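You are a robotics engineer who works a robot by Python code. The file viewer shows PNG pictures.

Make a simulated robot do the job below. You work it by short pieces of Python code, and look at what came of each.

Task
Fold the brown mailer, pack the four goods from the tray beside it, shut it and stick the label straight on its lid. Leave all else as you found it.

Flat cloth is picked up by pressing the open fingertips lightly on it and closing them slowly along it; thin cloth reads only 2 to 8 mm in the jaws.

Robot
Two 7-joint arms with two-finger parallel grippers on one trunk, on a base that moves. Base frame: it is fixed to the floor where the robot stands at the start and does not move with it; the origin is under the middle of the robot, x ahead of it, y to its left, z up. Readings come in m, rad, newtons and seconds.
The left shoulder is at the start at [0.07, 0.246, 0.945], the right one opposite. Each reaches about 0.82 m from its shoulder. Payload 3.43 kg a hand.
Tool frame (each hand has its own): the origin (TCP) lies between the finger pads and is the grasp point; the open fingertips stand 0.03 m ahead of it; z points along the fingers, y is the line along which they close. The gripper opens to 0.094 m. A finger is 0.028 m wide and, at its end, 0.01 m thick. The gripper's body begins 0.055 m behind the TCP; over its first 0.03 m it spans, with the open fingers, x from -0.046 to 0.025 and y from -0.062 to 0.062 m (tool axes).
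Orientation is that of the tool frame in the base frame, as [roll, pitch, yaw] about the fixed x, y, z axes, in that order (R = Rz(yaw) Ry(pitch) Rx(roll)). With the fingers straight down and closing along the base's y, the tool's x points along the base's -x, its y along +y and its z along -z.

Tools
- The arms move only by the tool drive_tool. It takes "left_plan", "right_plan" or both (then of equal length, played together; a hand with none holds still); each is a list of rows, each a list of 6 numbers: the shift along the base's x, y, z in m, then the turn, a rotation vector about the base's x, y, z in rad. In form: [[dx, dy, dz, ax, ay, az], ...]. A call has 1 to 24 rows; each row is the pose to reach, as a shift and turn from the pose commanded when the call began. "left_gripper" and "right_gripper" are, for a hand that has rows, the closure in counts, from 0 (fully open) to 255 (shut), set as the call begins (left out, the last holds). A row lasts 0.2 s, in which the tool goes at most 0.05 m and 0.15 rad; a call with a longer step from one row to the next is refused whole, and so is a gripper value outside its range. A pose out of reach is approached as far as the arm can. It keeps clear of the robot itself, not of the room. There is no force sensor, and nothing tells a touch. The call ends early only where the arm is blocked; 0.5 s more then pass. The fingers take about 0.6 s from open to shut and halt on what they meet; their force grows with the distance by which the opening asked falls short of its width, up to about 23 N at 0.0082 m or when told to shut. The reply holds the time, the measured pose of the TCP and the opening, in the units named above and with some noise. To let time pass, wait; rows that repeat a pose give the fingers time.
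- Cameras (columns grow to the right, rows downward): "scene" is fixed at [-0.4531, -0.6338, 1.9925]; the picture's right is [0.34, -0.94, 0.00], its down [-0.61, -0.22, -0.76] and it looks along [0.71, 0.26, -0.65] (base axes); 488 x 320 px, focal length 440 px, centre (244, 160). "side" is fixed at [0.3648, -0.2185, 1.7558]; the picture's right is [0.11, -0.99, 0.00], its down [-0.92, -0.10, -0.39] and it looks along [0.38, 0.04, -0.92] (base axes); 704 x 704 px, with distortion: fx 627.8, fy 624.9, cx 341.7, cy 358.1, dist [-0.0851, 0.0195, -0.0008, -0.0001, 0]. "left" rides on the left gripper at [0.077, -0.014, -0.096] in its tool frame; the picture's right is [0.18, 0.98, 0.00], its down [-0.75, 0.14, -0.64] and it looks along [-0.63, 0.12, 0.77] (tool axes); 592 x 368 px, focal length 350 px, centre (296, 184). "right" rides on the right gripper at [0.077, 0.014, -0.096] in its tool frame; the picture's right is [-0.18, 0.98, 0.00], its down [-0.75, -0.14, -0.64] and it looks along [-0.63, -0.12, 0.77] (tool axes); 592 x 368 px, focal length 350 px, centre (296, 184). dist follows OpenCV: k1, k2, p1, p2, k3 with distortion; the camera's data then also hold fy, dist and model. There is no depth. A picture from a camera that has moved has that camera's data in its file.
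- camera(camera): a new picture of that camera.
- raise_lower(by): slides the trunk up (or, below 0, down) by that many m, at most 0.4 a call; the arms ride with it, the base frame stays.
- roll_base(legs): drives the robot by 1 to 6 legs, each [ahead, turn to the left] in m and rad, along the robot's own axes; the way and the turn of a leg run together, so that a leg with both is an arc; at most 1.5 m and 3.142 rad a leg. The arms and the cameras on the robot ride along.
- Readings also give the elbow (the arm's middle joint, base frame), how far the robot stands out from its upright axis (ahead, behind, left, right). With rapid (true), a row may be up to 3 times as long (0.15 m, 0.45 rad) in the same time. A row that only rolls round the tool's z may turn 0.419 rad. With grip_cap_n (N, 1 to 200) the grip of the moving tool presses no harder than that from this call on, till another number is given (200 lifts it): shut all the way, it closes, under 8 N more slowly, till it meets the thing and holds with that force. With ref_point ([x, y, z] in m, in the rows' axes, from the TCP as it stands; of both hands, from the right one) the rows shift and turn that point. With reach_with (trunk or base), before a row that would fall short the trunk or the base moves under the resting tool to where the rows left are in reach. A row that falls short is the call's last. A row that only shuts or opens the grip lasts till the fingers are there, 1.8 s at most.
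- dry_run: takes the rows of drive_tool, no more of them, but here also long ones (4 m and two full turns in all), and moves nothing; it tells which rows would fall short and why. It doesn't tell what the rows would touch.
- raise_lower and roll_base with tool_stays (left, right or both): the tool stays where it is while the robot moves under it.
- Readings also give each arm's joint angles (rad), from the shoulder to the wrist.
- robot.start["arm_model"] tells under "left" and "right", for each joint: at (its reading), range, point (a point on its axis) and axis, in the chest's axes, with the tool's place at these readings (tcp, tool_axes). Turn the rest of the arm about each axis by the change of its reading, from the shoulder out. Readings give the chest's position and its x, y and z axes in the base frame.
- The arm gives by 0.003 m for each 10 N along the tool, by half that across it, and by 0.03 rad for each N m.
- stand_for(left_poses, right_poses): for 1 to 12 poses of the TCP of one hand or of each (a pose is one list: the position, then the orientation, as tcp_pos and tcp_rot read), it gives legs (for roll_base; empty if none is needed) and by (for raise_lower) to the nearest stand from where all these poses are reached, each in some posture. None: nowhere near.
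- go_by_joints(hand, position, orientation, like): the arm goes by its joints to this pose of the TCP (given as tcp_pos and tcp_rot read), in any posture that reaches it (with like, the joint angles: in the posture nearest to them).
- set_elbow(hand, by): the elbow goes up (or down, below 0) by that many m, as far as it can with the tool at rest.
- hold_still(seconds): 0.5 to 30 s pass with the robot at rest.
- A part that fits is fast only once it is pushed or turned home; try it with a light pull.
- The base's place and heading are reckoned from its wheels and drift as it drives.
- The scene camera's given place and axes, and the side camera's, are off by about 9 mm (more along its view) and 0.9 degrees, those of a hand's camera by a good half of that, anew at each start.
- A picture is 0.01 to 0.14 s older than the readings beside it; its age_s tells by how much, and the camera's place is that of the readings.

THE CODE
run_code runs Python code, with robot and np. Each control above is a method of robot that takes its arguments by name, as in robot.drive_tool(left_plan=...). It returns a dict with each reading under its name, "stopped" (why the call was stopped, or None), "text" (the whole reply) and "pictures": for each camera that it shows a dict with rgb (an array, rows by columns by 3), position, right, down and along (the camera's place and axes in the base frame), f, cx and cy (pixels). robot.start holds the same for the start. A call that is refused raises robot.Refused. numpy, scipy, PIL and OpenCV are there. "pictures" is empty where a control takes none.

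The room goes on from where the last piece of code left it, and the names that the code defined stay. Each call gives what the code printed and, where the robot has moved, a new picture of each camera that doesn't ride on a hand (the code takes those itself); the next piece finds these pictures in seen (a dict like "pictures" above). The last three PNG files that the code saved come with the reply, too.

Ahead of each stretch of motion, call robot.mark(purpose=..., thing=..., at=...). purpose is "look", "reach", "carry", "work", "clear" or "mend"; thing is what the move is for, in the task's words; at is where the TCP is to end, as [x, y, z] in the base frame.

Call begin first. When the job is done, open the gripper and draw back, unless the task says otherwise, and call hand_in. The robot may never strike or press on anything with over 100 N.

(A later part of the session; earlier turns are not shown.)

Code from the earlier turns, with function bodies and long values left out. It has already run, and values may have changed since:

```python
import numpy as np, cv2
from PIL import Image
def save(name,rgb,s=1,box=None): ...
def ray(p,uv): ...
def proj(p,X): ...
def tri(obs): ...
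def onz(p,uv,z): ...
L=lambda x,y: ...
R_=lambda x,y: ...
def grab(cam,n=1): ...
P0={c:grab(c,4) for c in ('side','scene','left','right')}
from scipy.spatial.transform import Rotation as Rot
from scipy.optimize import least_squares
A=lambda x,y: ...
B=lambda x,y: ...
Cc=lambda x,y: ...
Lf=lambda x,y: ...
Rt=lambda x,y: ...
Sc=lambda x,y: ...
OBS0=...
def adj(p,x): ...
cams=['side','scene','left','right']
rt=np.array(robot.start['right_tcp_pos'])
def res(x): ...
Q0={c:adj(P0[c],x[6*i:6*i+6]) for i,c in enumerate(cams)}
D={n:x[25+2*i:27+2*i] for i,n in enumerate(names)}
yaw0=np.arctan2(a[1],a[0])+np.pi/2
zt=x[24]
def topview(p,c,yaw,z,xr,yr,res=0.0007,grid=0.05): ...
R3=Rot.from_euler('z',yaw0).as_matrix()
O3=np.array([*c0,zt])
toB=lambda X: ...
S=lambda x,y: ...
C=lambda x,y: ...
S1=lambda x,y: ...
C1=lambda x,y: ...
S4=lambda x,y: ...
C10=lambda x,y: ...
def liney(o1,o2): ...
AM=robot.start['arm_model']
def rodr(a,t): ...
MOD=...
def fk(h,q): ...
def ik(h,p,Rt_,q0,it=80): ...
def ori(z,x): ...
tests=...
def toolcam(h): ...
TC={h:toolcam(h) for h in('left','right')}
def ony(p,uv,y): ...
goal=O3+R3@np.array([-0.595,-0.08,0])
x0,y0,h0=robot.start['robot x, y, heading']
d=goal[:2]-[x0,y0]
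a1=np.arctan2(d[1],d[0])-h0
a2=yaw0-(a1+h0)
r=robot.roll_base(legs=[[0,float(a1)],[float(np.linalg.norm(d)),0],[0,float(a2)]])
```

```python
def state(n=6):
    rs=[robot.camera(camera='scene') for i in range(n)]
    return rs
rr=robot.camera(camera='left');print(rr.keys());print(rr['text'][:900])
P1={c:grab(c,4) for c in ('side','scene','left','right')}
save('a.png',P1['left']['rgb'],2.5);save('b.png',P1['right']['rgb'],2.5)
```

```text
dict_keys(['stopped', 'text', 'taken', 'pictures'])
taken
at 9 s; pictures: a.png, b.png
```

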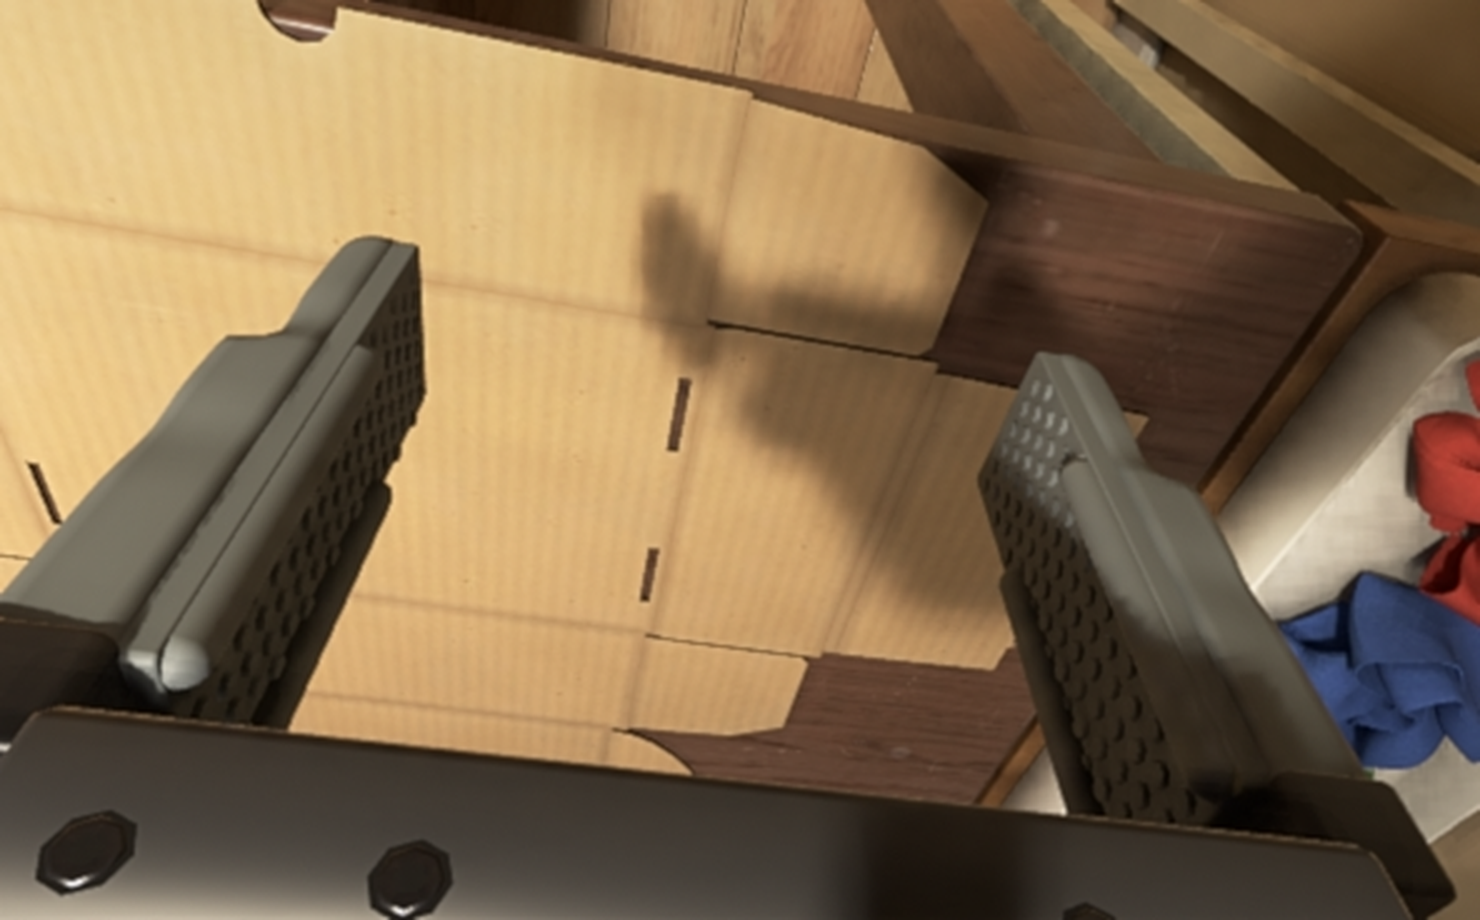

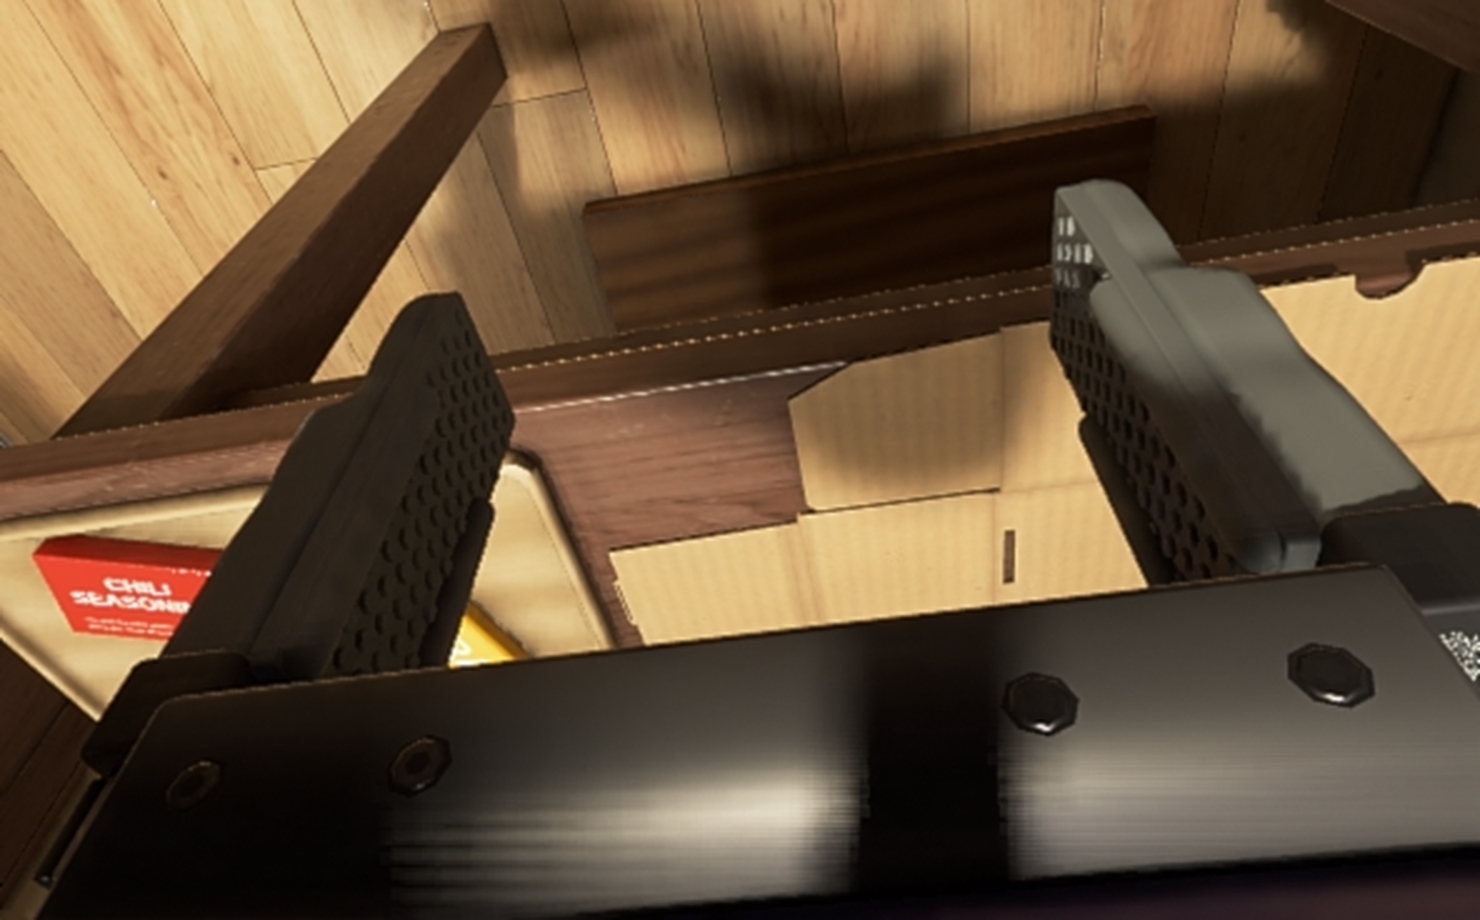

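```python
def mount(h):
    s=1 if h=='right' else -1;az=np.radians(10.6)*s;t=np.radians(40)
    along=np.array([-np.sin(t)*np.cos(az),-np.sin(t)*np.sin(az),np.cos(t)]);right=np.array([-np.sin(az),np.cos(az),0])
    return dict(position=np.array([0.077,0.0144*s,-0.096]),right=right,along=along,down=np.cross(along,right),f=349.8,cx=296.,cy=184.)
print(mount('left'))
def adjc(p,x):
    M=np.stack([p['right'],p['down'],p['along']],1);q=dict(p)
    q['position']=np.array(p['position'])+M@x[:3];M2=M@Rot.from_rotvec(x[3:6]).as_matrix()
    q['right'],q['down'],q['along']=M2.T
    return q
L1=lambda x,y:('left',(x/2.5,y/2.5));R1=lambda x,y:('right',(x/2.5,y/2.5))
OB={n:[(0,c,uv) for c,uv in o] for n,o in OBS0.items()}
def add(n,k,o): OB.setdefault(n,[]).append((k,o[0],o[1]))
for n,o in dict(FL=L1(708,322),sLFa=L1(685,379),sLFb=L1(673,451),eFL=L1(988,204),oLF=L1(938,363),fwL=L1(753,92),iLB=L1(992,669),BL=L1(646,635),sLB=L1(649.5,574),iLF=L1(1147,414),BR=L1(20,557),notchL=L1(337,8),
 FR=R1(1000,490),oRF=R1(797,514),iRF=R1(609,550),eFR=R1(788,401),fwR=R1(1000,328),sRFa=R1(1009,530),sRFb=R1(1009.5,583),notchR=R1(1355,276)).items():
    if n!='BR': add(n,1,o)
add('notchL',1,R1(1424,263));add('notchL',0,A(452,1052));add('notchR',0,A(503,1093));add('fwR',0,B(108,820));add('sRFa',0,B(311,572));add('sRFb',0,B(379,493))
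TIPS={'right':[((1,1),(113/5+400,78/5+60)),((-1,1),(100/5+400,380/5+60)),((1,-1),(458/2.5,293/2.5)),((-1,-1),(515/2.5,422/2.5))],
      'left':[((1,-1),(836/5,88/5+80)),((-1,-1),(851/5,385/5+80)),((1,1),(1037/2.5,353/2.5)),((-1,1),(979/2.5,478/2.5))]}
names=list(OB)
X0=np.array([onz(Q0['side'],[o for o in OB[n] if o[1]=='side'][0][2],zt)[:2] for n in names])
PIC={0:P0,1:P1}
def odo(p,g):   # pose seen at the first stand -> present frame
    Rm=Rot.from_euler('z',g[2]).as_matrix();q=dict(p);c=np.array([0.16,0.26,0])
    q['position']=Rm@(np.array(p['position'])-c)+c+[g[0],g[1],0]
    for k in('right','down','along'): q[k]=Rm@np.array(p[k])
    return q
def res(x,verbose=False):
    r=[];d={c:x[6*i:6*i+6] for i,c in enumerate(cams)};g=x[24:27];z=x[27];fw,fo,fz=x[28:31];XY=x[31:].reshape(-1,2)
    for i,c in enumerate(cams):
        s=1 if i<2 else .55;r+=list(d[c][:3]/(0.007*s))+list(d[c][3:]/(np.radians(.6)*s))
    r+=list(g/[.008,.008,.015])+[(fw-.0135)/.001,(fo-.048)/.002,(fz-.03)/.0007]
    Q={(k,c):(adjc(PIC[k][c],d[c]) if k>0 else odo(adjc(PIC[k][c],d[c]),g)) for k in PIC for c in cams if c in PIC[k]}
    D={n:XY[i] for i,n in enumerate(names)}
    for i,n in enumerate(names):
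        for k,c,uv in OB[n]:
            e=proj(Q[k,c],[*XY[i],z])[0]-uv;r+=list(e/(0.5 if c in('side','scene') else 0.8))
            if verbose and np.abs(e).max()>1: print(n,k,c,e.round(1))
    for h in TIPS:
        q=adjc(mount(h),d[h])
        for (a,b),uv in TIPS[h]:
            e=proj(q,[a*fw,b*fo,fz])[0]-uv;r+=list(e/1.2)
            if verbose: print('tip',h,a,b,e.round(1))
    for sy,uv in ((-1,Sc(500,985)),(1,Sc(292,922))):
        r+=list((proj(adjc(P0['scene'],d['scene']),rt+[0,sy*0.051,-0.03])[0]-uv[1])/1.2)
    a=D['iRF']-D['iLF'];b=D['iRB']-D['iLB'];c=D['iLB']-D['iLF'];e=D['iRB']-D['iRF']
    r+=list((a-b)/0.001)+[(a+b)@(c+e)/np.linalg.norm(a+b)/2/0.001]
    return np.array(r)
sol=least_squares(res,np.r_[np.zeros(27),0.768,.0135,.048,.03,X0.ravel()])
def report(sol):
    global CAL,G,zt,D,c1,yaw1
    x=sol.x;cov=np.linalg.inv(sol.jac.T@sol.jac);res(x,True)
    print(sol.cost,x[:24].reshape(4,6),x[24:31],np.sqrt(np.diag(cov))[24:33])
    CAL={c:x[6*i:6*i+6] for i,c in enumerate(cams)};G=x[24:27];zt=x[27]
    D={n:x[31+2*i:33+2*i] for i,n in enumerate(names)}
    a=D['iRF']-D['iLF']+D['iRB']-D['iLB'];yaw1=np.arctan2(a[1],a[0])+np.pi/2
    c1=(D['iRF']+D['iLF']+D['iRB']+D['iLB'])/4;print('yaw',np.degrees(yaw1),'centre',c1,zt)
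    Rb=np.array([[np.cos(yaw1),-np.sin(yaw1)],[np.sin(yaw1),np.cos(yaw1)]])
    print({n:(Rb.T@(D[n]-c1)*1000).round(1).tolist() for n in names})
report(sol)
```

```text
{'position': array([ 0.077 , -0.0144, -0.096 ]), 'right': array([0.184 , 0.9829, 0.    ]), 'along': array([-0.6318,  0.1182,  0.766 ]), 'down': array([-0.753 ,  0.1409, -0.6428]), 'f': 349.8, 'cx': 296.0, 'cy': 184.0}
fwL 1 left [-1.2 -0.3]
iRF 1 right [-0.   1.2]
tip right 1 1 [0.1 0.7]
tip right -1 1 [-0.3 -0. ]
tip right 1 -1 [ 0.  -0.3]
tip right -1 -1 [-0.1 -0.8]
tip left 1 -1 [0.  0.5]
tip left -1 -1 [-0.2  0.6]
tip left 1 1 [ 0.9 -0.9]
tip left -1 1 [-0.4 -0.5]
33.403797570572365 [[ 0.0007  0.0003  0.0026  0.0052  0.0018  0.0107]
 [ 0.0076 -0.0058  0.0001  0.0047 -0.002   0.0089]
 [ 0.0017 -0.0062  0.0027  0.0017  0.0043 -0.0033]
 [-0.0031  0.0028 -0.0029 -0.006  -0.0011 -0.0031]] [-0.0055 -0.0073 -0.0107  0.7632  0.0137  0.0489  0.0297] [0.0012 0.0016 0.0026 0.0025 0.0003 0.0008 0.0007 0.0017 0.001 ]
yaw -34.182972412435916 centre [ 0.6928 -0.0135] 0.7631546030120705
{'FL': [-84.2, 122.9], 'sLFa': [-60.0, 119.4], 'sLFb': [-26.8, 119.2], 'eFL': [-141.8, 200.2], 'oLF': [-83.3, 203.8], 'fwL': [-160.2, 122.0], 'iLF': [-76.2, 287.0], 'iLB': [76.2, 287.0], 'BL': [83.1, 123.2], 'sLB': [42.8, 119.5], 'wL': [288.2, 182.2], 'wR': [288.4, -183.5], 'hR': [161.3, -115.9], 'BR': [83.0, -123.7], 'sRB': [42.9, -119.4], 'eBR': [141.6, -200.2], 'iRB': [76.0, -287.2], 'FR': [-84.1, -123.2], 'oRF': [-83.9, -205.0], 'iRF': [-76.0, -286.9], 'eFR': [-142.1, -200.4], 'notchL': [-160.4, 10.7], 'fwR': [-159.9, -124.0], 'sRFa': [-60.3, -119.6], 'sRFb': [-26.8, -119.0], 'notchR': [-159.6, -10.2]}
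at 9 s; pictures: none, as the robot has not moved
```

```python
RT=Rot.from_euler('z',yaw1).as_matrix();OT=np.array([*c1,zt])
T2W=lambda p:OT+np.asarray(p,float)@RT.T/1000
W2T=lambda p:(np.asarray(p,float)-OT)@RT*1000
def calp(c,p): return adjc(p,CAL[c]) if c in('left','right') else odo(adjc(p,CAL[c]),G)
def look(c,n=2): return calp(c,grab(c,n))
def meas(h,n=8):
    m=mount(h);Mm=np.stack([m['right'],m['down'],m['along']],1);ps=[];Rs=[]
    for i in range(n):
        p=robot.camera(camera=h)['pictures'][h];Rm=np.stack([p['right'],p['down'],p['along']],1)@Mm.T
        Rs.append(Rm);ps.append(p['position'])
    Rm=Rot.from_matrix(Rs).mean().as_matrix()
    return np.mean(ps,0)-Rm@m['position'],Rm,np.std(ps,0)
for h in('left','right'):
    p,Rm,s=meas(h,16);print(h,p,Rot.from_matrix(Rm).as_euler('xyz'),s,r[h+'_tcp_pos'],r[h+'_tcp_rot'])
cmd={h:(np.array(r[h+'_tcp_pos']),Rot.from_euler('xyz',r[h+'_tcp_rot']).as_matrix()) for h in('left','right')}
last=r
def tipT(p,Rm): return W2T(p+Rm[:,2]*0.03),RT.T@Rm
def cur(h): return tipT(*cmd[h])
def toW(w): Rm=RT@w[1];return T2W(w[0])-Rm[:,2]*0.03,Rm
def seg(a,b,v=40,w=0.13):
    "rows from pose a to pose b (tip in mm, table frame)"
    rv=Rot.from_matrix(b[1]@a[1].T).as_rotvec();d=np.linalg.norm(np.array(b[0])-a[0])+30*np.linalg.norm(rv)
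    n=max(1,int(np.ceil(max(d/v,np.linalg.norm(rv)/w)-1e-6)))
    return [(np.array(a[0])+(np.array(b[0])-a[0])*k/n,Rot.from_rotvec(rv*k/n).as_matrix()@a[1]) for k in range(1,n+1)]
def path(h,ws,v=40,w=0.13,start=None):
    a=start or cur(h);out=[]
    for b in ws:
        out+=seg(a,b,b[2] if len(b)>2 else v,w);a=(np.array(b[0],float),b[1])
    return out
def rows(h,ps):
    p0,R0=cmd[h];out=[]
    for w in ps:
        p,Rm=toW(w);out.append([float(v) for v in np.r_[p-p0,Rot.from_matrix(Rm@R0.T).as_rotvec()]])
    return out
def status(r,hs=('left','right')):
    for h in hs:
        p,Rm=tipT(np.array(r[h+'_tcp_pos']),Rot.from_euler('xyz',r[h+'_tcp_rot']).as_matrix());c=cur(h)
        print(h,'tip',p.round(1),'off',(p-c[0]).round(1),'rot off',np.degrees(Rot.from_matrix(Rm@c[1].T).as_rotvec()).round(1),'w',r[h+'_width'],'q',r[h+'_joint angles'],'elbow',W2T(r[h+'_elbow']).round(0))
def go(left=None,right=None,lg=None,rg=None,quiet=False,**kw):
    global last
    pl={h:list(p) for h,p in(('left',left),('right',right)) if p};n=max(len(p) for p in pl.values())
    for h in pl: pl[h]+=[pl[h][-1]]*(n-len(pl[h]))
    for i in range(0,n,24):
        a={h+'_plan':rows(h,pl[h][i:i+24]) for h in pl}
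        if lg is not None: a['left_gripper']=int(lg)
        if rg is not None: a['right_gripper']=int(rg)
        last=robot.drive_tool(**a,**kw)
        for h in pl: cmd[h]=toW(pl[h][i:i+24][-1])
        if last['stopped']:
            print('STOPPED',last['stopped']);print(last['text']);status(last);raise RuntimeError('stopped')
    if not quiet: status(last);print('t',last['time_s'])
    return last
def dry(left=None,right=None):
    pl={h:list(p) for h,p in(('left',left),('right',right)) if p};n=max(len(p) for p in pl.values())
    for h in pl:
        pl[h]+=[pl[h][-1]]*(n-len(pl[h]))
        if n>24: pl[h]=[pl[h][i] for i in np.linspace(0,n-1,24).round().astype(int)]
    print(robot.dry_run(**{h+'_plan':rows(h,pl[h]) for h in pl})['text'])
def mark(purpose,thing,w): robot.mark(purpose=purpose,thing=thing,at=[float(v) for v in toW(w)[0]])
rad=np.radians
def Rx(a): return Rot.from_euler('x',a,degrees=True).as_matrix()
def Ry(a): return Rot.from_euler('y',a,degrees=True).as_matrix()
def Rz(a): return Rot.from_euler('z',a,degrees=True).as_matrix()
DOWN=ori((0,0,-1),(-1,0,0))
V=lambda *a:np.array(a,float)
print(cur('left'),cur('right'))
RF=Ry(-45)@DOWN
def frontpose(al,hx=-81,y=-90,Rm=RF):
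    d=V(-np.cos(rad(al)),0,np.sin(rad(al)));n=V(-np.sin(rad(al)),0,-np.cos(rad(al)));H=V(hx,y,-0.8)
    c=H+79*d+n+10*Rm[:,2] if al<45 else H+69*d+n
    return (c+14*Rm[:,0],Rm)
dry(left=path('left',[(V(20,55,40),DOWN),(V(20,55,0),DOWN)]),right=path('right',[(V(-215,-90,-10),RF)]+[frontpose(a,-96) for a in (0,30,60,90,130)]))
```

```text
left [0.6299 0.1714 0.9282] [-3.1413 -0.0012  2.5479] [0. 0. 0.] [0.6286, 0.1724, 0.9296] [3.141, 0.001, 2.547]
right [ 0.3726 -0.0303  0.921 ] [3.1411 0.0004 2.5478] [0. 0. 0.] [0.3707, -0.0298, 0.9221] [3.141, -0.001, 2.549]
(array([-157.4965,  117.7066,  136.4454]), array([[-1.    , -0.002 ,  0.001 ],
       [-0.002 ,  1.    ,  0.0006],
       [-0.001 ,  0.0006, -1.    ]])) (array([-257.3001, -194.461 ,  128.9454]), array([[-1.    , -0.004 , -0.001 ],
       [-0.004 ,  1.    ,  0.0006],
       [ 0.001 ,  0.0006, -1.    ]]))
every row is in reach
at 9 s; pictures: scene, side
```

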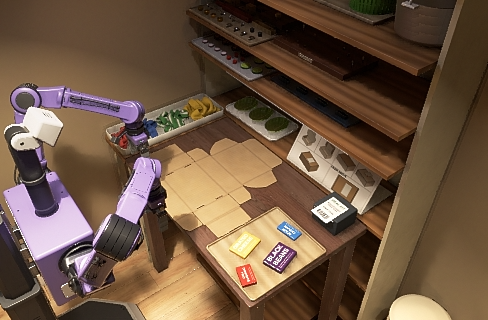

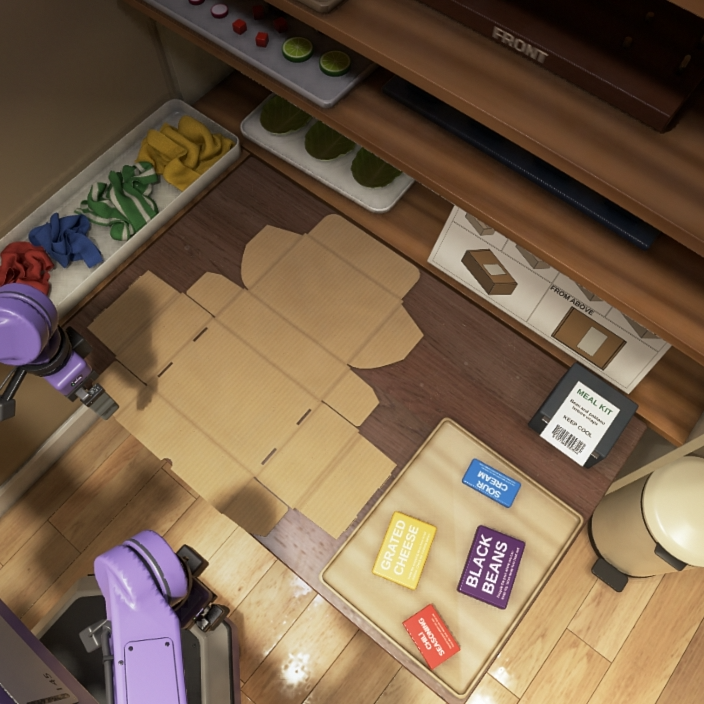

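```python
mark('reach','brown mailer',(V(25,55,0),DOWN))
go(left=path('left',[(V(25,55,18),DOWN)],v=30),right=path('right',[(V(-215,-90,12),RF)],v=25),rg=255)
P2={c:grab(c,1) for c in('left','right')}
for h in('left','right'):
    p,Rm,s=meas(h,8);print(h,tipT(p,Rm)[0],s)
save('a.png',P2['left']['rgb'],2.5);save('b.png',P2['right']['rgb'],2.5)
```

```text
left tip [24.3 55.7 16.4] off [-0.7  0.7 -1.6] rot off [0.  0.1 0.1] w 0.0941 q [2.208, 0.023, 0.443, 1.089, 0.014, -1.422, 0.815] elbow [-277.  169.  334.]
right tip [-216.7  -89.6   12.7] off [-1.7  0.4  0.7] rot off [ 0.  -0.1 -0.1] w 0.0 q [2.693, 0.007, 1.012, 2.445, -1.475, -1.127, 2.716] elbow [-384. -293.  434.]
t 11.1
left [26.1006 55.0883 16.4599] [0. 0. 0.]
right [-214.162   -89.9209   12.886 ] [0. 0. 0.]
at 11 s; pictures: scene, side, a.png, b.png
```

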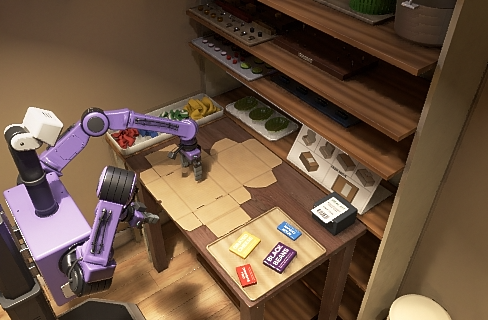

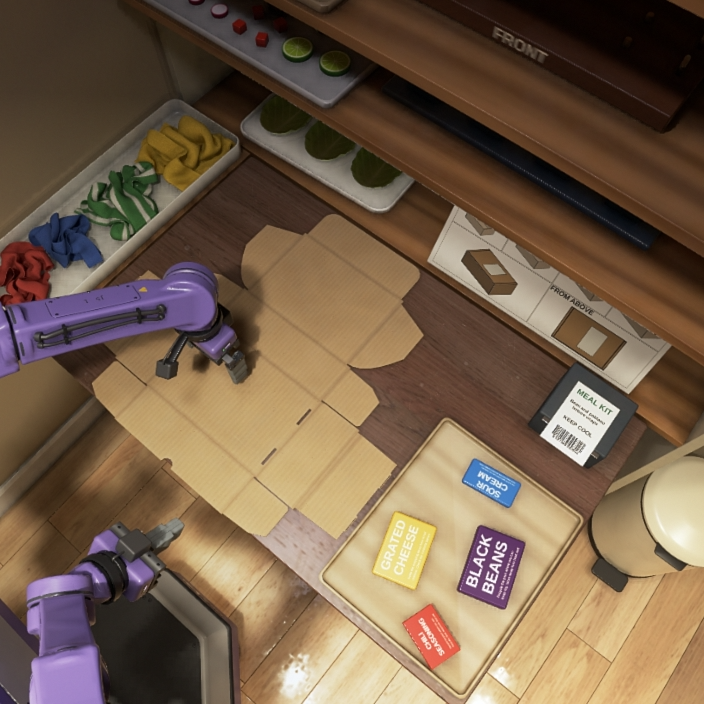

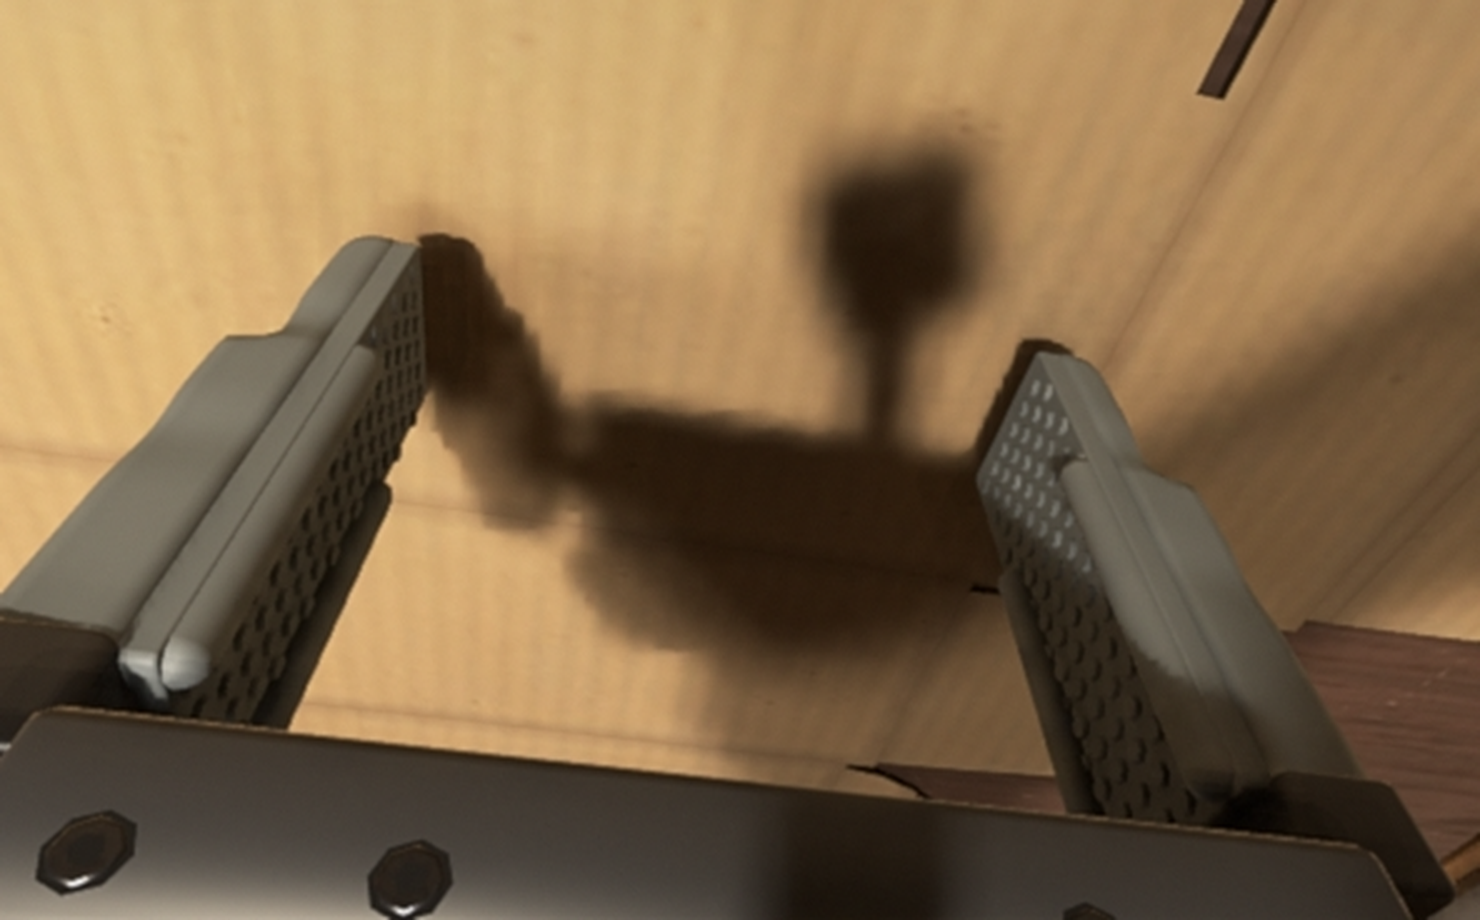

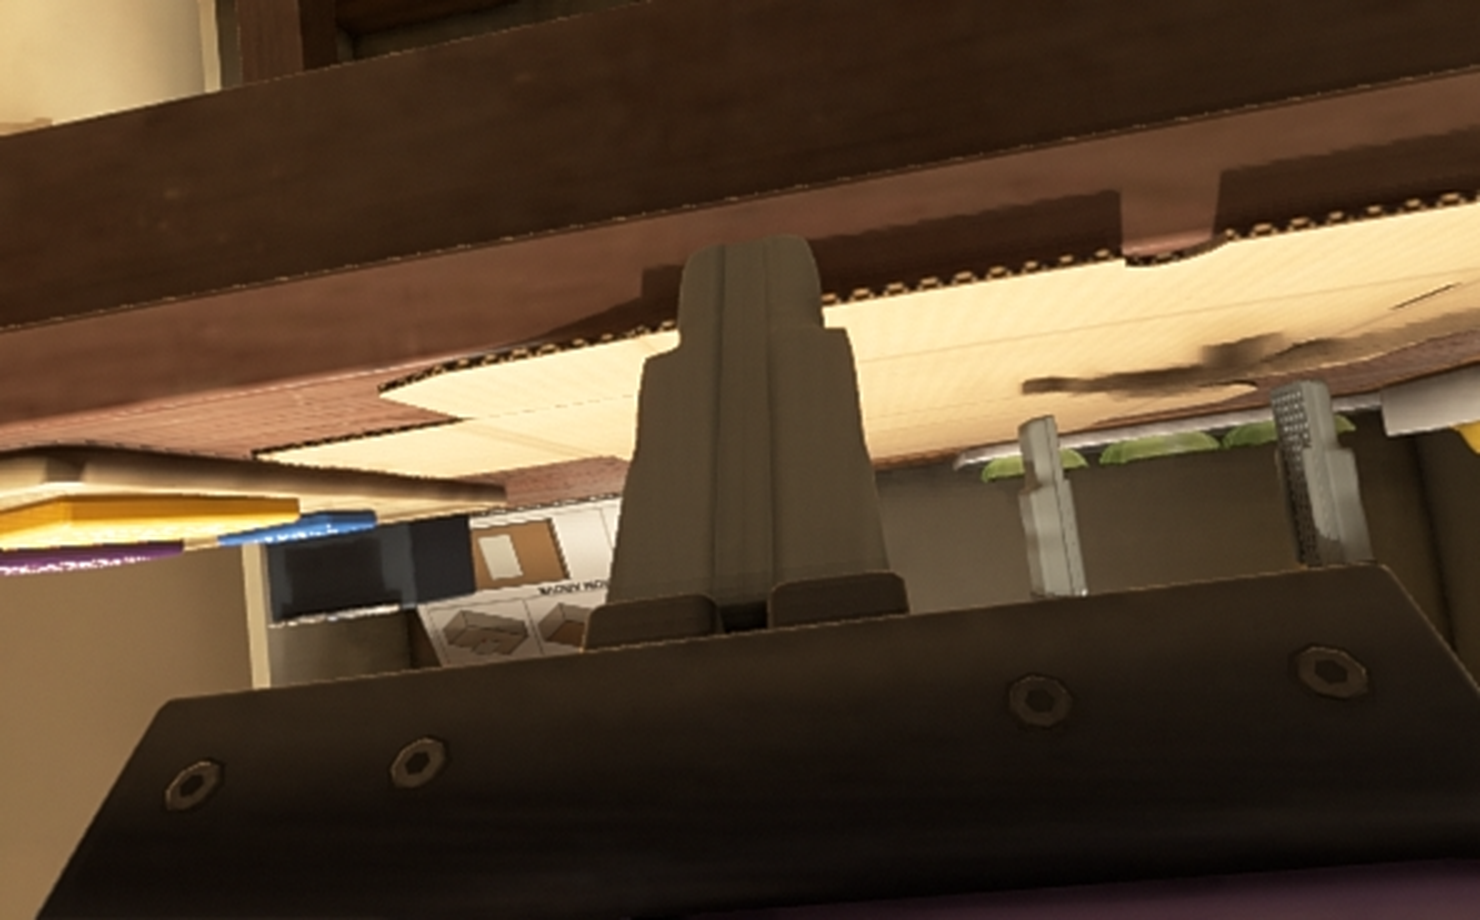

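```python
save('a.png',P2['right']['rgb'],8,(80,115,280,215));save('b.png',P2['right']['rgb'],7,(390,60,592,200))
```

```text
at 11 s; pictures: a.png, b.png
```

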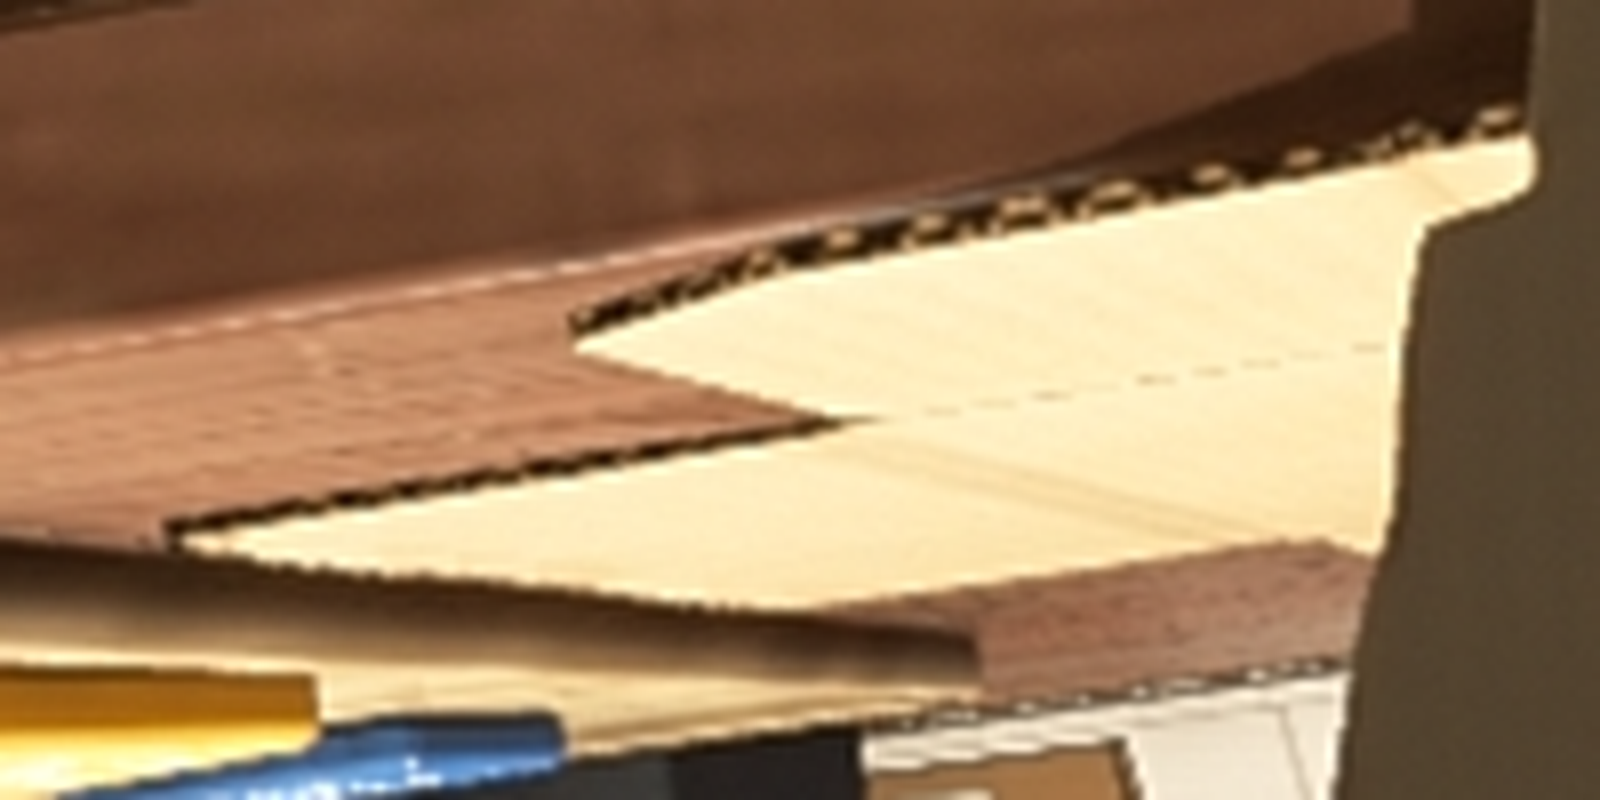

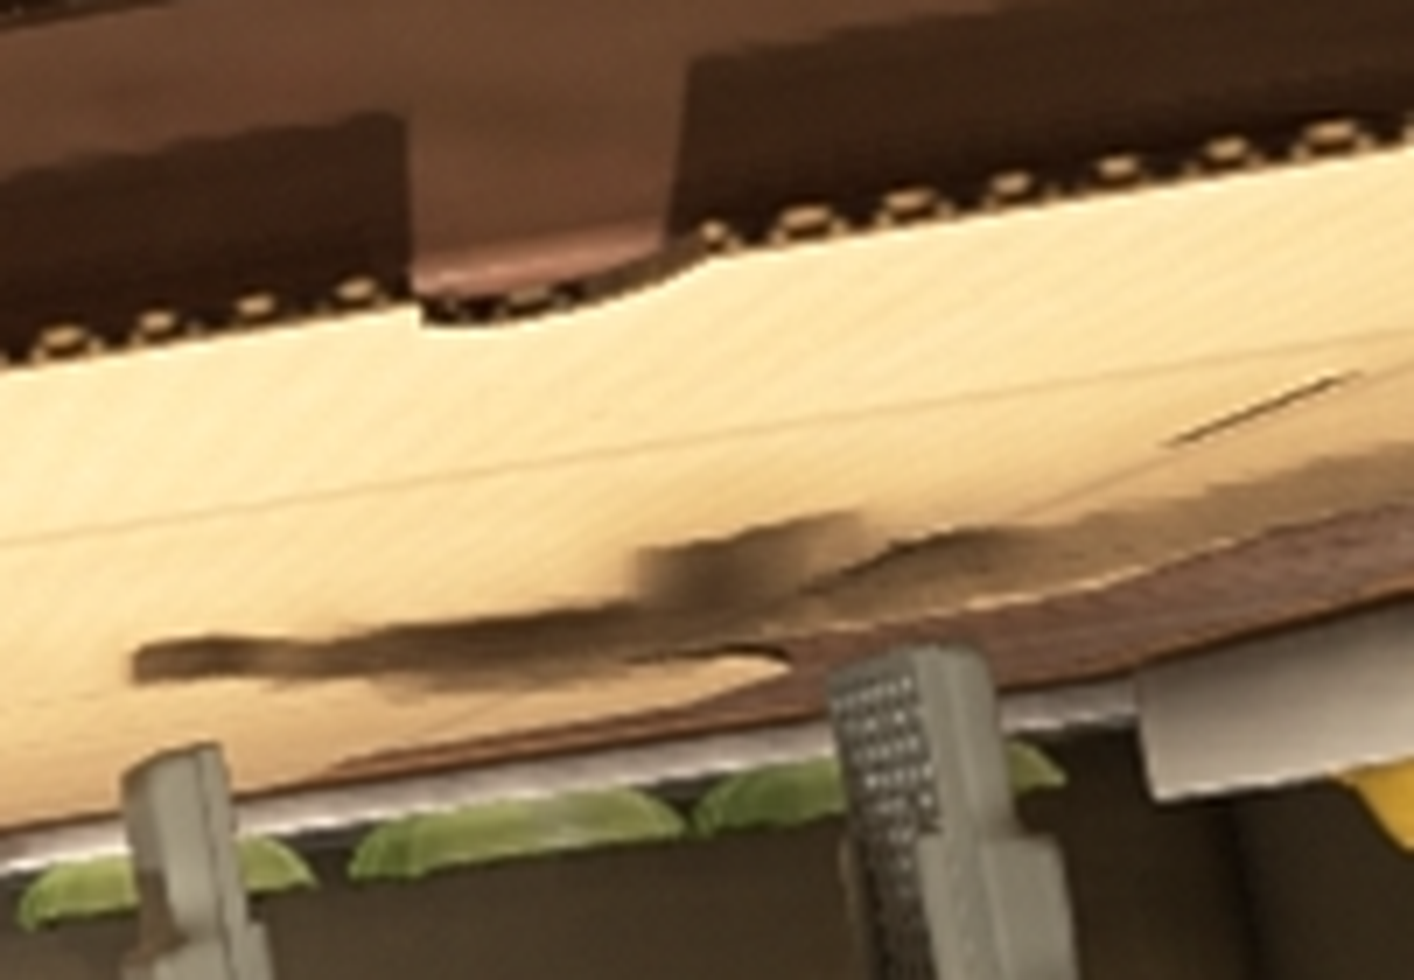

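```python
PIC[2]=P2
Ra=lambda x,y:('right',(x/8+80,y/8+115));Rb_=lambda x,y:('right',(x/7+390,y/7+60))
for n,o in dict(eFR=Ra(573,347),iRF=Ra(178,546),notchR=Rb_(419,303),notchL=Rb_(715,257),sLFb=L1(1211,97),BL=L1(972,588)).items(): add(n,2,o)
def toolof(h,p):
    m=mount(h);Rm=np.stack([p['right'],p['down'],p['along']],1)@np.stack([m['right'],m['down'],m['along']],1).T
    return np.array(p['position'])-Rm@m['position'],Rm
res1=res
def res(x,verbose=False):
    r=list(res1(x,verbose));p,Rm=toolof('left',P2['left']);fw,fo,fz=x[28:31];q=adjc(P2['right'],x[18:24])
    for (a,b),o in(((1,1),Rb_(912,648)),((-1,1),Rb_(826,675)),((1,-1),Rb_(217,742))):
        e=proj(q,p+Rm@[a*fw,b*fo,fz])[0]-o[1];r+=list(e/1.2)
        if verbose: print('xtip',e.round(1))
    return np.array(r)
sol=least_squares(res,sol.x);report(sol)
RT=Rot.from_euler('z',yaw1).as_matrix();OT=np.array([*c1,zt])
print(cur('left')[0],cur('right')[0])
# wire model; angles are folds in degrees
BOX=dict(x=0,y=0,yaw=0,F=0,B=0,lid=0,tuck=0,eFL=0,eFR=0,eBL=0,eBR=0,wL=0,wR=0,oL=0,oR=0,iL=0,iR=0)
def hinge(p,ax,a):
    M=np.eye(4);Rm=rodr(np.array(ax,float),rad(a));M[:3,:3]=Rm;M[:3,3]=np.array(p)-Rm@np.array(p,float);return M
def frames(b):
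    M0=np.eye(4);M0[:3,:3]=Rz(b['yaw']);M0[:3,3]=[b['x'],b['y'],b.get('z',0)];zc=-1.2
    f=dict(base=M0);f['F']=M0@hinge((-81.5,0,zc),(0,1,0),b['F']);f['B']=M0@hinge((81,0,zc),(0,-1,0),b['B'])
    f['lid']=f['B']@hinge((159.5,0,zc),(0,-1,0),b['lid']);f['tuck']=f['lid']@hinge((319,0,zc),(0,-1,0),b['tuck'])
    for s,k in((1,'L'),(-1,'R')):
        f['eF'+k]=f['F']@hinge((0,s*122.5,zc),(s,0,0),b['eF'+k]);f['eB'+k]=f['B']@hinge((0,s*122.5,zc),(s,0,0),b['eB'+k])
        f['w'+k]=f['lid']@hinge((0,s*115.5,zc),(s,0,0),b['w'+k]);f['o'+k]=M0@hinge((0,s*125.5,zc),(s,0,0),b['o'+k])
        f['s'+k]=f['o'+k]@hinge((0,s*204.5,zc),(s,0,0),b['i'+k]/2);f['i'+k]=f['s'+k]@hinge((0,s*210.5,zc),(s,0,0),b['i'+k]/2)
    return f
POLY=dict(base=[(-81.5,125.5),(81,125.5),(81,-125.5),(-81.5,-125.5)],F=[(-81.5,122.5),(-160,122.5),(-160,10.5),(-151,0),(-160,-10.5),(-160,-122.5),(-81.5,-122.5)],B=[(81,122.5),(159.5,122.5),(159.5,-122.5),(81,-122.5)],
 lid=[(159.5,115.5),(319,115.5),(319,-115.5),(159.5,-115.5)],tuck=[(319,110),(372,110),(385,104),(391,91),(391,-91),(385,-104),(372,-110),(319,-110)])
for s,k in((1,'L'),(-1,'R')):
    m=lambda L:[(x,s*y) for x,y in L]
    POLY['eF'+k]=m([(-85,122.5),(-85.5,197),(-89,200.3),(-142,200.3),(-154,177),(-157.5,122.5)]);POLY['eB'+k]=m([(84.5,122.5),(85,197),(88.5,200.3),(141.6,200.3),(153.5,177),(157,122.5)])
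    POLY['w'+k]=m([(162,115.5),(166,135),(181,154),(201,168),(228,183),(288,183),(313,115.5)])
    POLY['o'+k]=m([(-83,125.5),(-83.5,204.5),(82.5,204.5),(82,125.5)]);POLY['s'+k]=m([(-79,204.5),(-79,210.5),(79,210.5),(79,204.5)]);POLY['i'+k]=m([(-79,210.5),(-76,287),(76,287),(79,210.5)])
def bp(b,part,x,y,z=0): return (frames(b)[part]@[x,y,z,1])[:3]
def overlay(p,b,s=2,box=None,parts=None,flip=False,extra=None):
    box=box or (0,0,p['rgb'].shape[1],p['rgb'].shape[0])
    im=np.array(Image.fromarray(p['rgb']).crop(box).resize((int((box[2]-box[0])*s),int((box[3]-box[1])*s)),Image.LANCZOS))
    f=frames(b) if b else {}
    for k in (parts or POLY) if b else []:
        L=np.array(POLY[k]+POLY[k][:1],float);pts=np.concatenate([np.linspace(L[i],L[i+1],max(2,int(np.linalg.norm(L[i+1]-L[i])/5))) for i in range(len(L)-1)])
        Wp=T2W((f[k]@np.c_[pts,np.zeros(len(pts)),np.ones(len(pts))].T).T[:,:3]);ok=(Wp-p['position'])@p['along']>0.02
        for u in (proj(p,Wp[ok])-box[:2])*s if ok.any() else []:
            if abs(u).max()<5000: cv2.circle(im,(int(u[0]),int(u[1])),1,(0,255,255),-1)
    for X in extra or []:
        u=(proj(p,T2W(X))[0]-box[:2])*s;cv2.drawMarker(im,(int(u[0]),int(u[1])),(255,0,0),cv2.MARKER_CROSS,10,1)
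    return im[::-1,::-1].copy() if flip else im
SB=(60,160,460,580)
save('a.png',overlay(look('side',1),BOX,3,SB));save('b.png',overlay(look('left',1),BOX,2))
```

```text
oLF 0 left [ 0.4 -1.1]
fwL 1 left [-1.2 -0.3]
iRF 1 right [0.3 1.4]
tip right 1 1 [-0.2  0.7]
tip right -1 1 [-0.5 -0.1]
tip right 1 -1 [ 0.3 -0.3]
tip right -1 -1 [ 0.3 -1. ]
tip left 1 -1 [-0.2  0.5]
tip left -1 -1 [-0.4  0.7]
tip left 1 1 [ 1.2 -0.6]
tip left -1 1 [-0.4 -0.2]
xtip [ 0.2 -0.8]
xtip [-0.2 -0.7]
xtip [-0.8 -0.1]
38.03349530476576 [[ 0.0007 -0.     -0.      0.0063  0.0027  0.0099]
 [ 0.0078 -0.0055 -0.0027  0.0054 -0.0015  0.0082]
 [ 0.0015 -0.0064  0.0028 -0.0005  0.0051 -0.0044]
 [-0.0025  0.0029 -0.0035 -0.0075 -0.0043 -0.0035]] [-0.0062 -0.008  -0.0101  0.7631  0.0137  0.0488  0.0293] [0.0009 0.0013 0.0025 0.0005 0.0002 0.0003 0.0006 0.0008 0.0007]
yaw -34.11507827752934 centre [ 0.6937 -0.0141] 0.7630506919601838
{'FL': [-84.6, 123.3], 'sLFa': [-60.3, 119.7], 'sLFb': [-26.8, 119.8], 'eFL': [-142.2, 200.6], 'oLF': [-83.6, 204.3], 'fwL': [-160.7, 122.3], 'iLF': [-76.4, 287.7], 'iLB': [76.4, 287.8], 'BL': [84.1, 123.7], 'sLB': [42.9, 119.9], 'wL': [289.2, 182.9], 'wR': [289.3, -184.0], 'hR': [161.8, -116.2], 'BR': [83.2, -124.0], 'sRB': [43.0, -119.7], 'eBR': [142.0, -200.7], 'iRB': [76.2, -287.9], 'FR': [-84.4, -123.6], 'oRF': [-84.2, -205.6], 'iRF': [-76.2, -287.6], 'eFR': [-142.6, -200.9], 'notchL': [-160.9, 11.0], 'fwR': [-160.6, -124.2], 'sRFa': [-60.6, -120.0], 'sRFb': [-27.0, -119.4], 'notchR': [-160.2, -10.7]}
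[23.9268 55.0238 18.1039] [-216.2449  -89.6917   12.1039]
at 11 s; pictures: a.png, b.png
```

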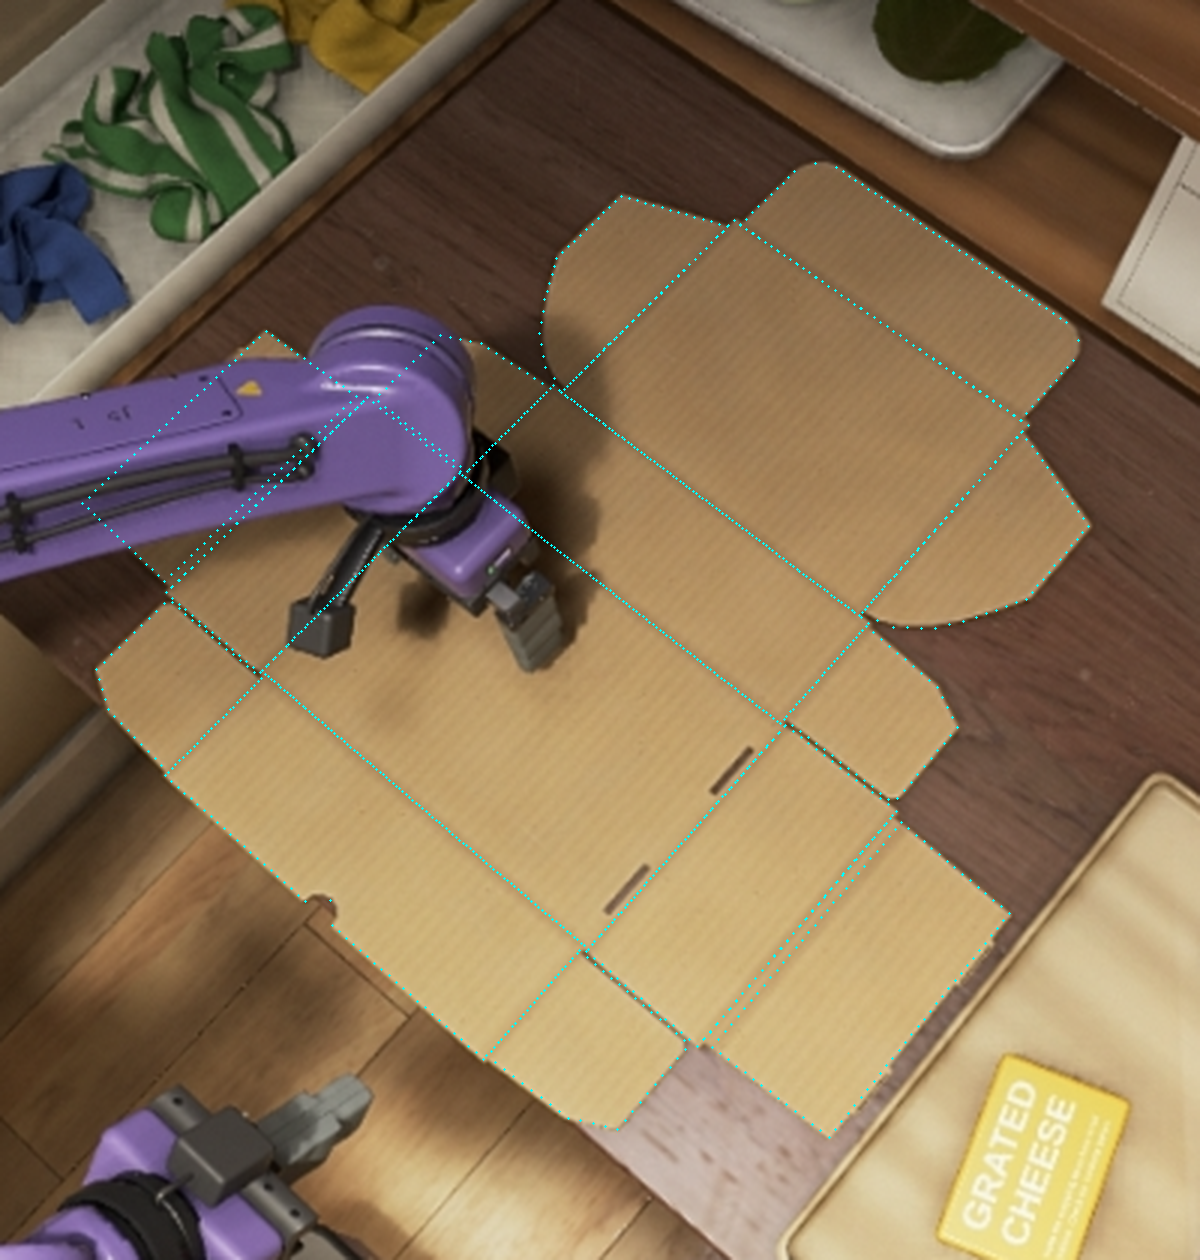

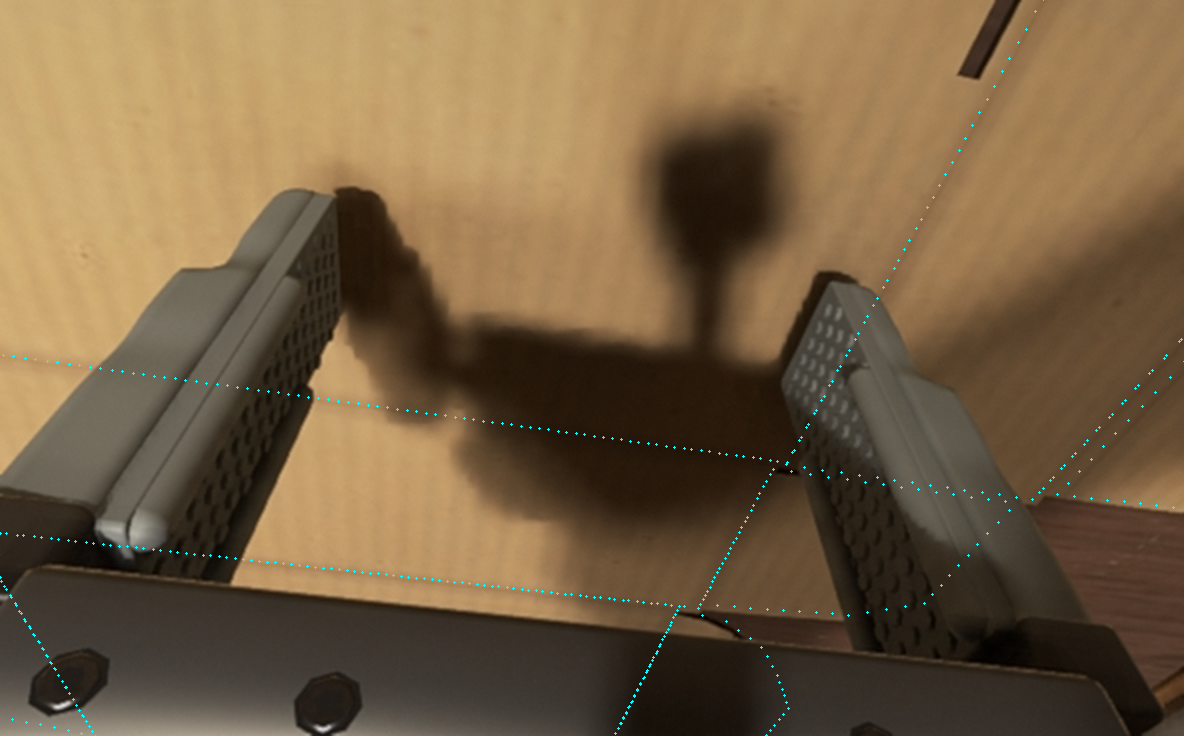

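```python
def shiftcmd(h,d): cmd[h]=(cmd[h][0]+RT@np.array(d,float)/1000,cmd[h][1])
shiftcmd('left',(0.5,0.3,-1.4));shiftcmd('right',(0,0.3,0.2))
mark('work','brown mailer',(V(10,63,-3),DOWN))
go(left=path('left',[(V(25,55,4),DOWN),(V(25,55,-3),DOWN,4),(V(25,55,-3),DOWN),(V(10,63,-3),DOWN,5)]))
print(tipT(*meas('left',1)[:2])[0])
BOX.update(x=-15,y=8)
save('a.png',overlay(look('side',1),BOX,3,SB));save('b.png',overlay(look('right',1),BOX,2.5,flip=True))
```

```text
left tip [10.5 63.7  0. ] off [0.5 0.7 3. ] rot off [-0.  -0.2  0.2] w 0.0938 q [2.239, 0.049, 0.422, 1.201, -0.028, -1.321, 0.787] elbow [-278.  181.  342.]
right tip [-218.   -89.4   12.6] off [-1.8  0.   0.3] rot off [ 0.1 -0.2  0.1] w 0.0 q [2.693, 0.007, 1.011, 2.445, -1.478, -1.127, 2.717] elbow [-382. -291.  436.]
t 13.1
[12.353  63.7607  0.1213]
at 13 s; pictures: scene, side, a.png, b.png
```

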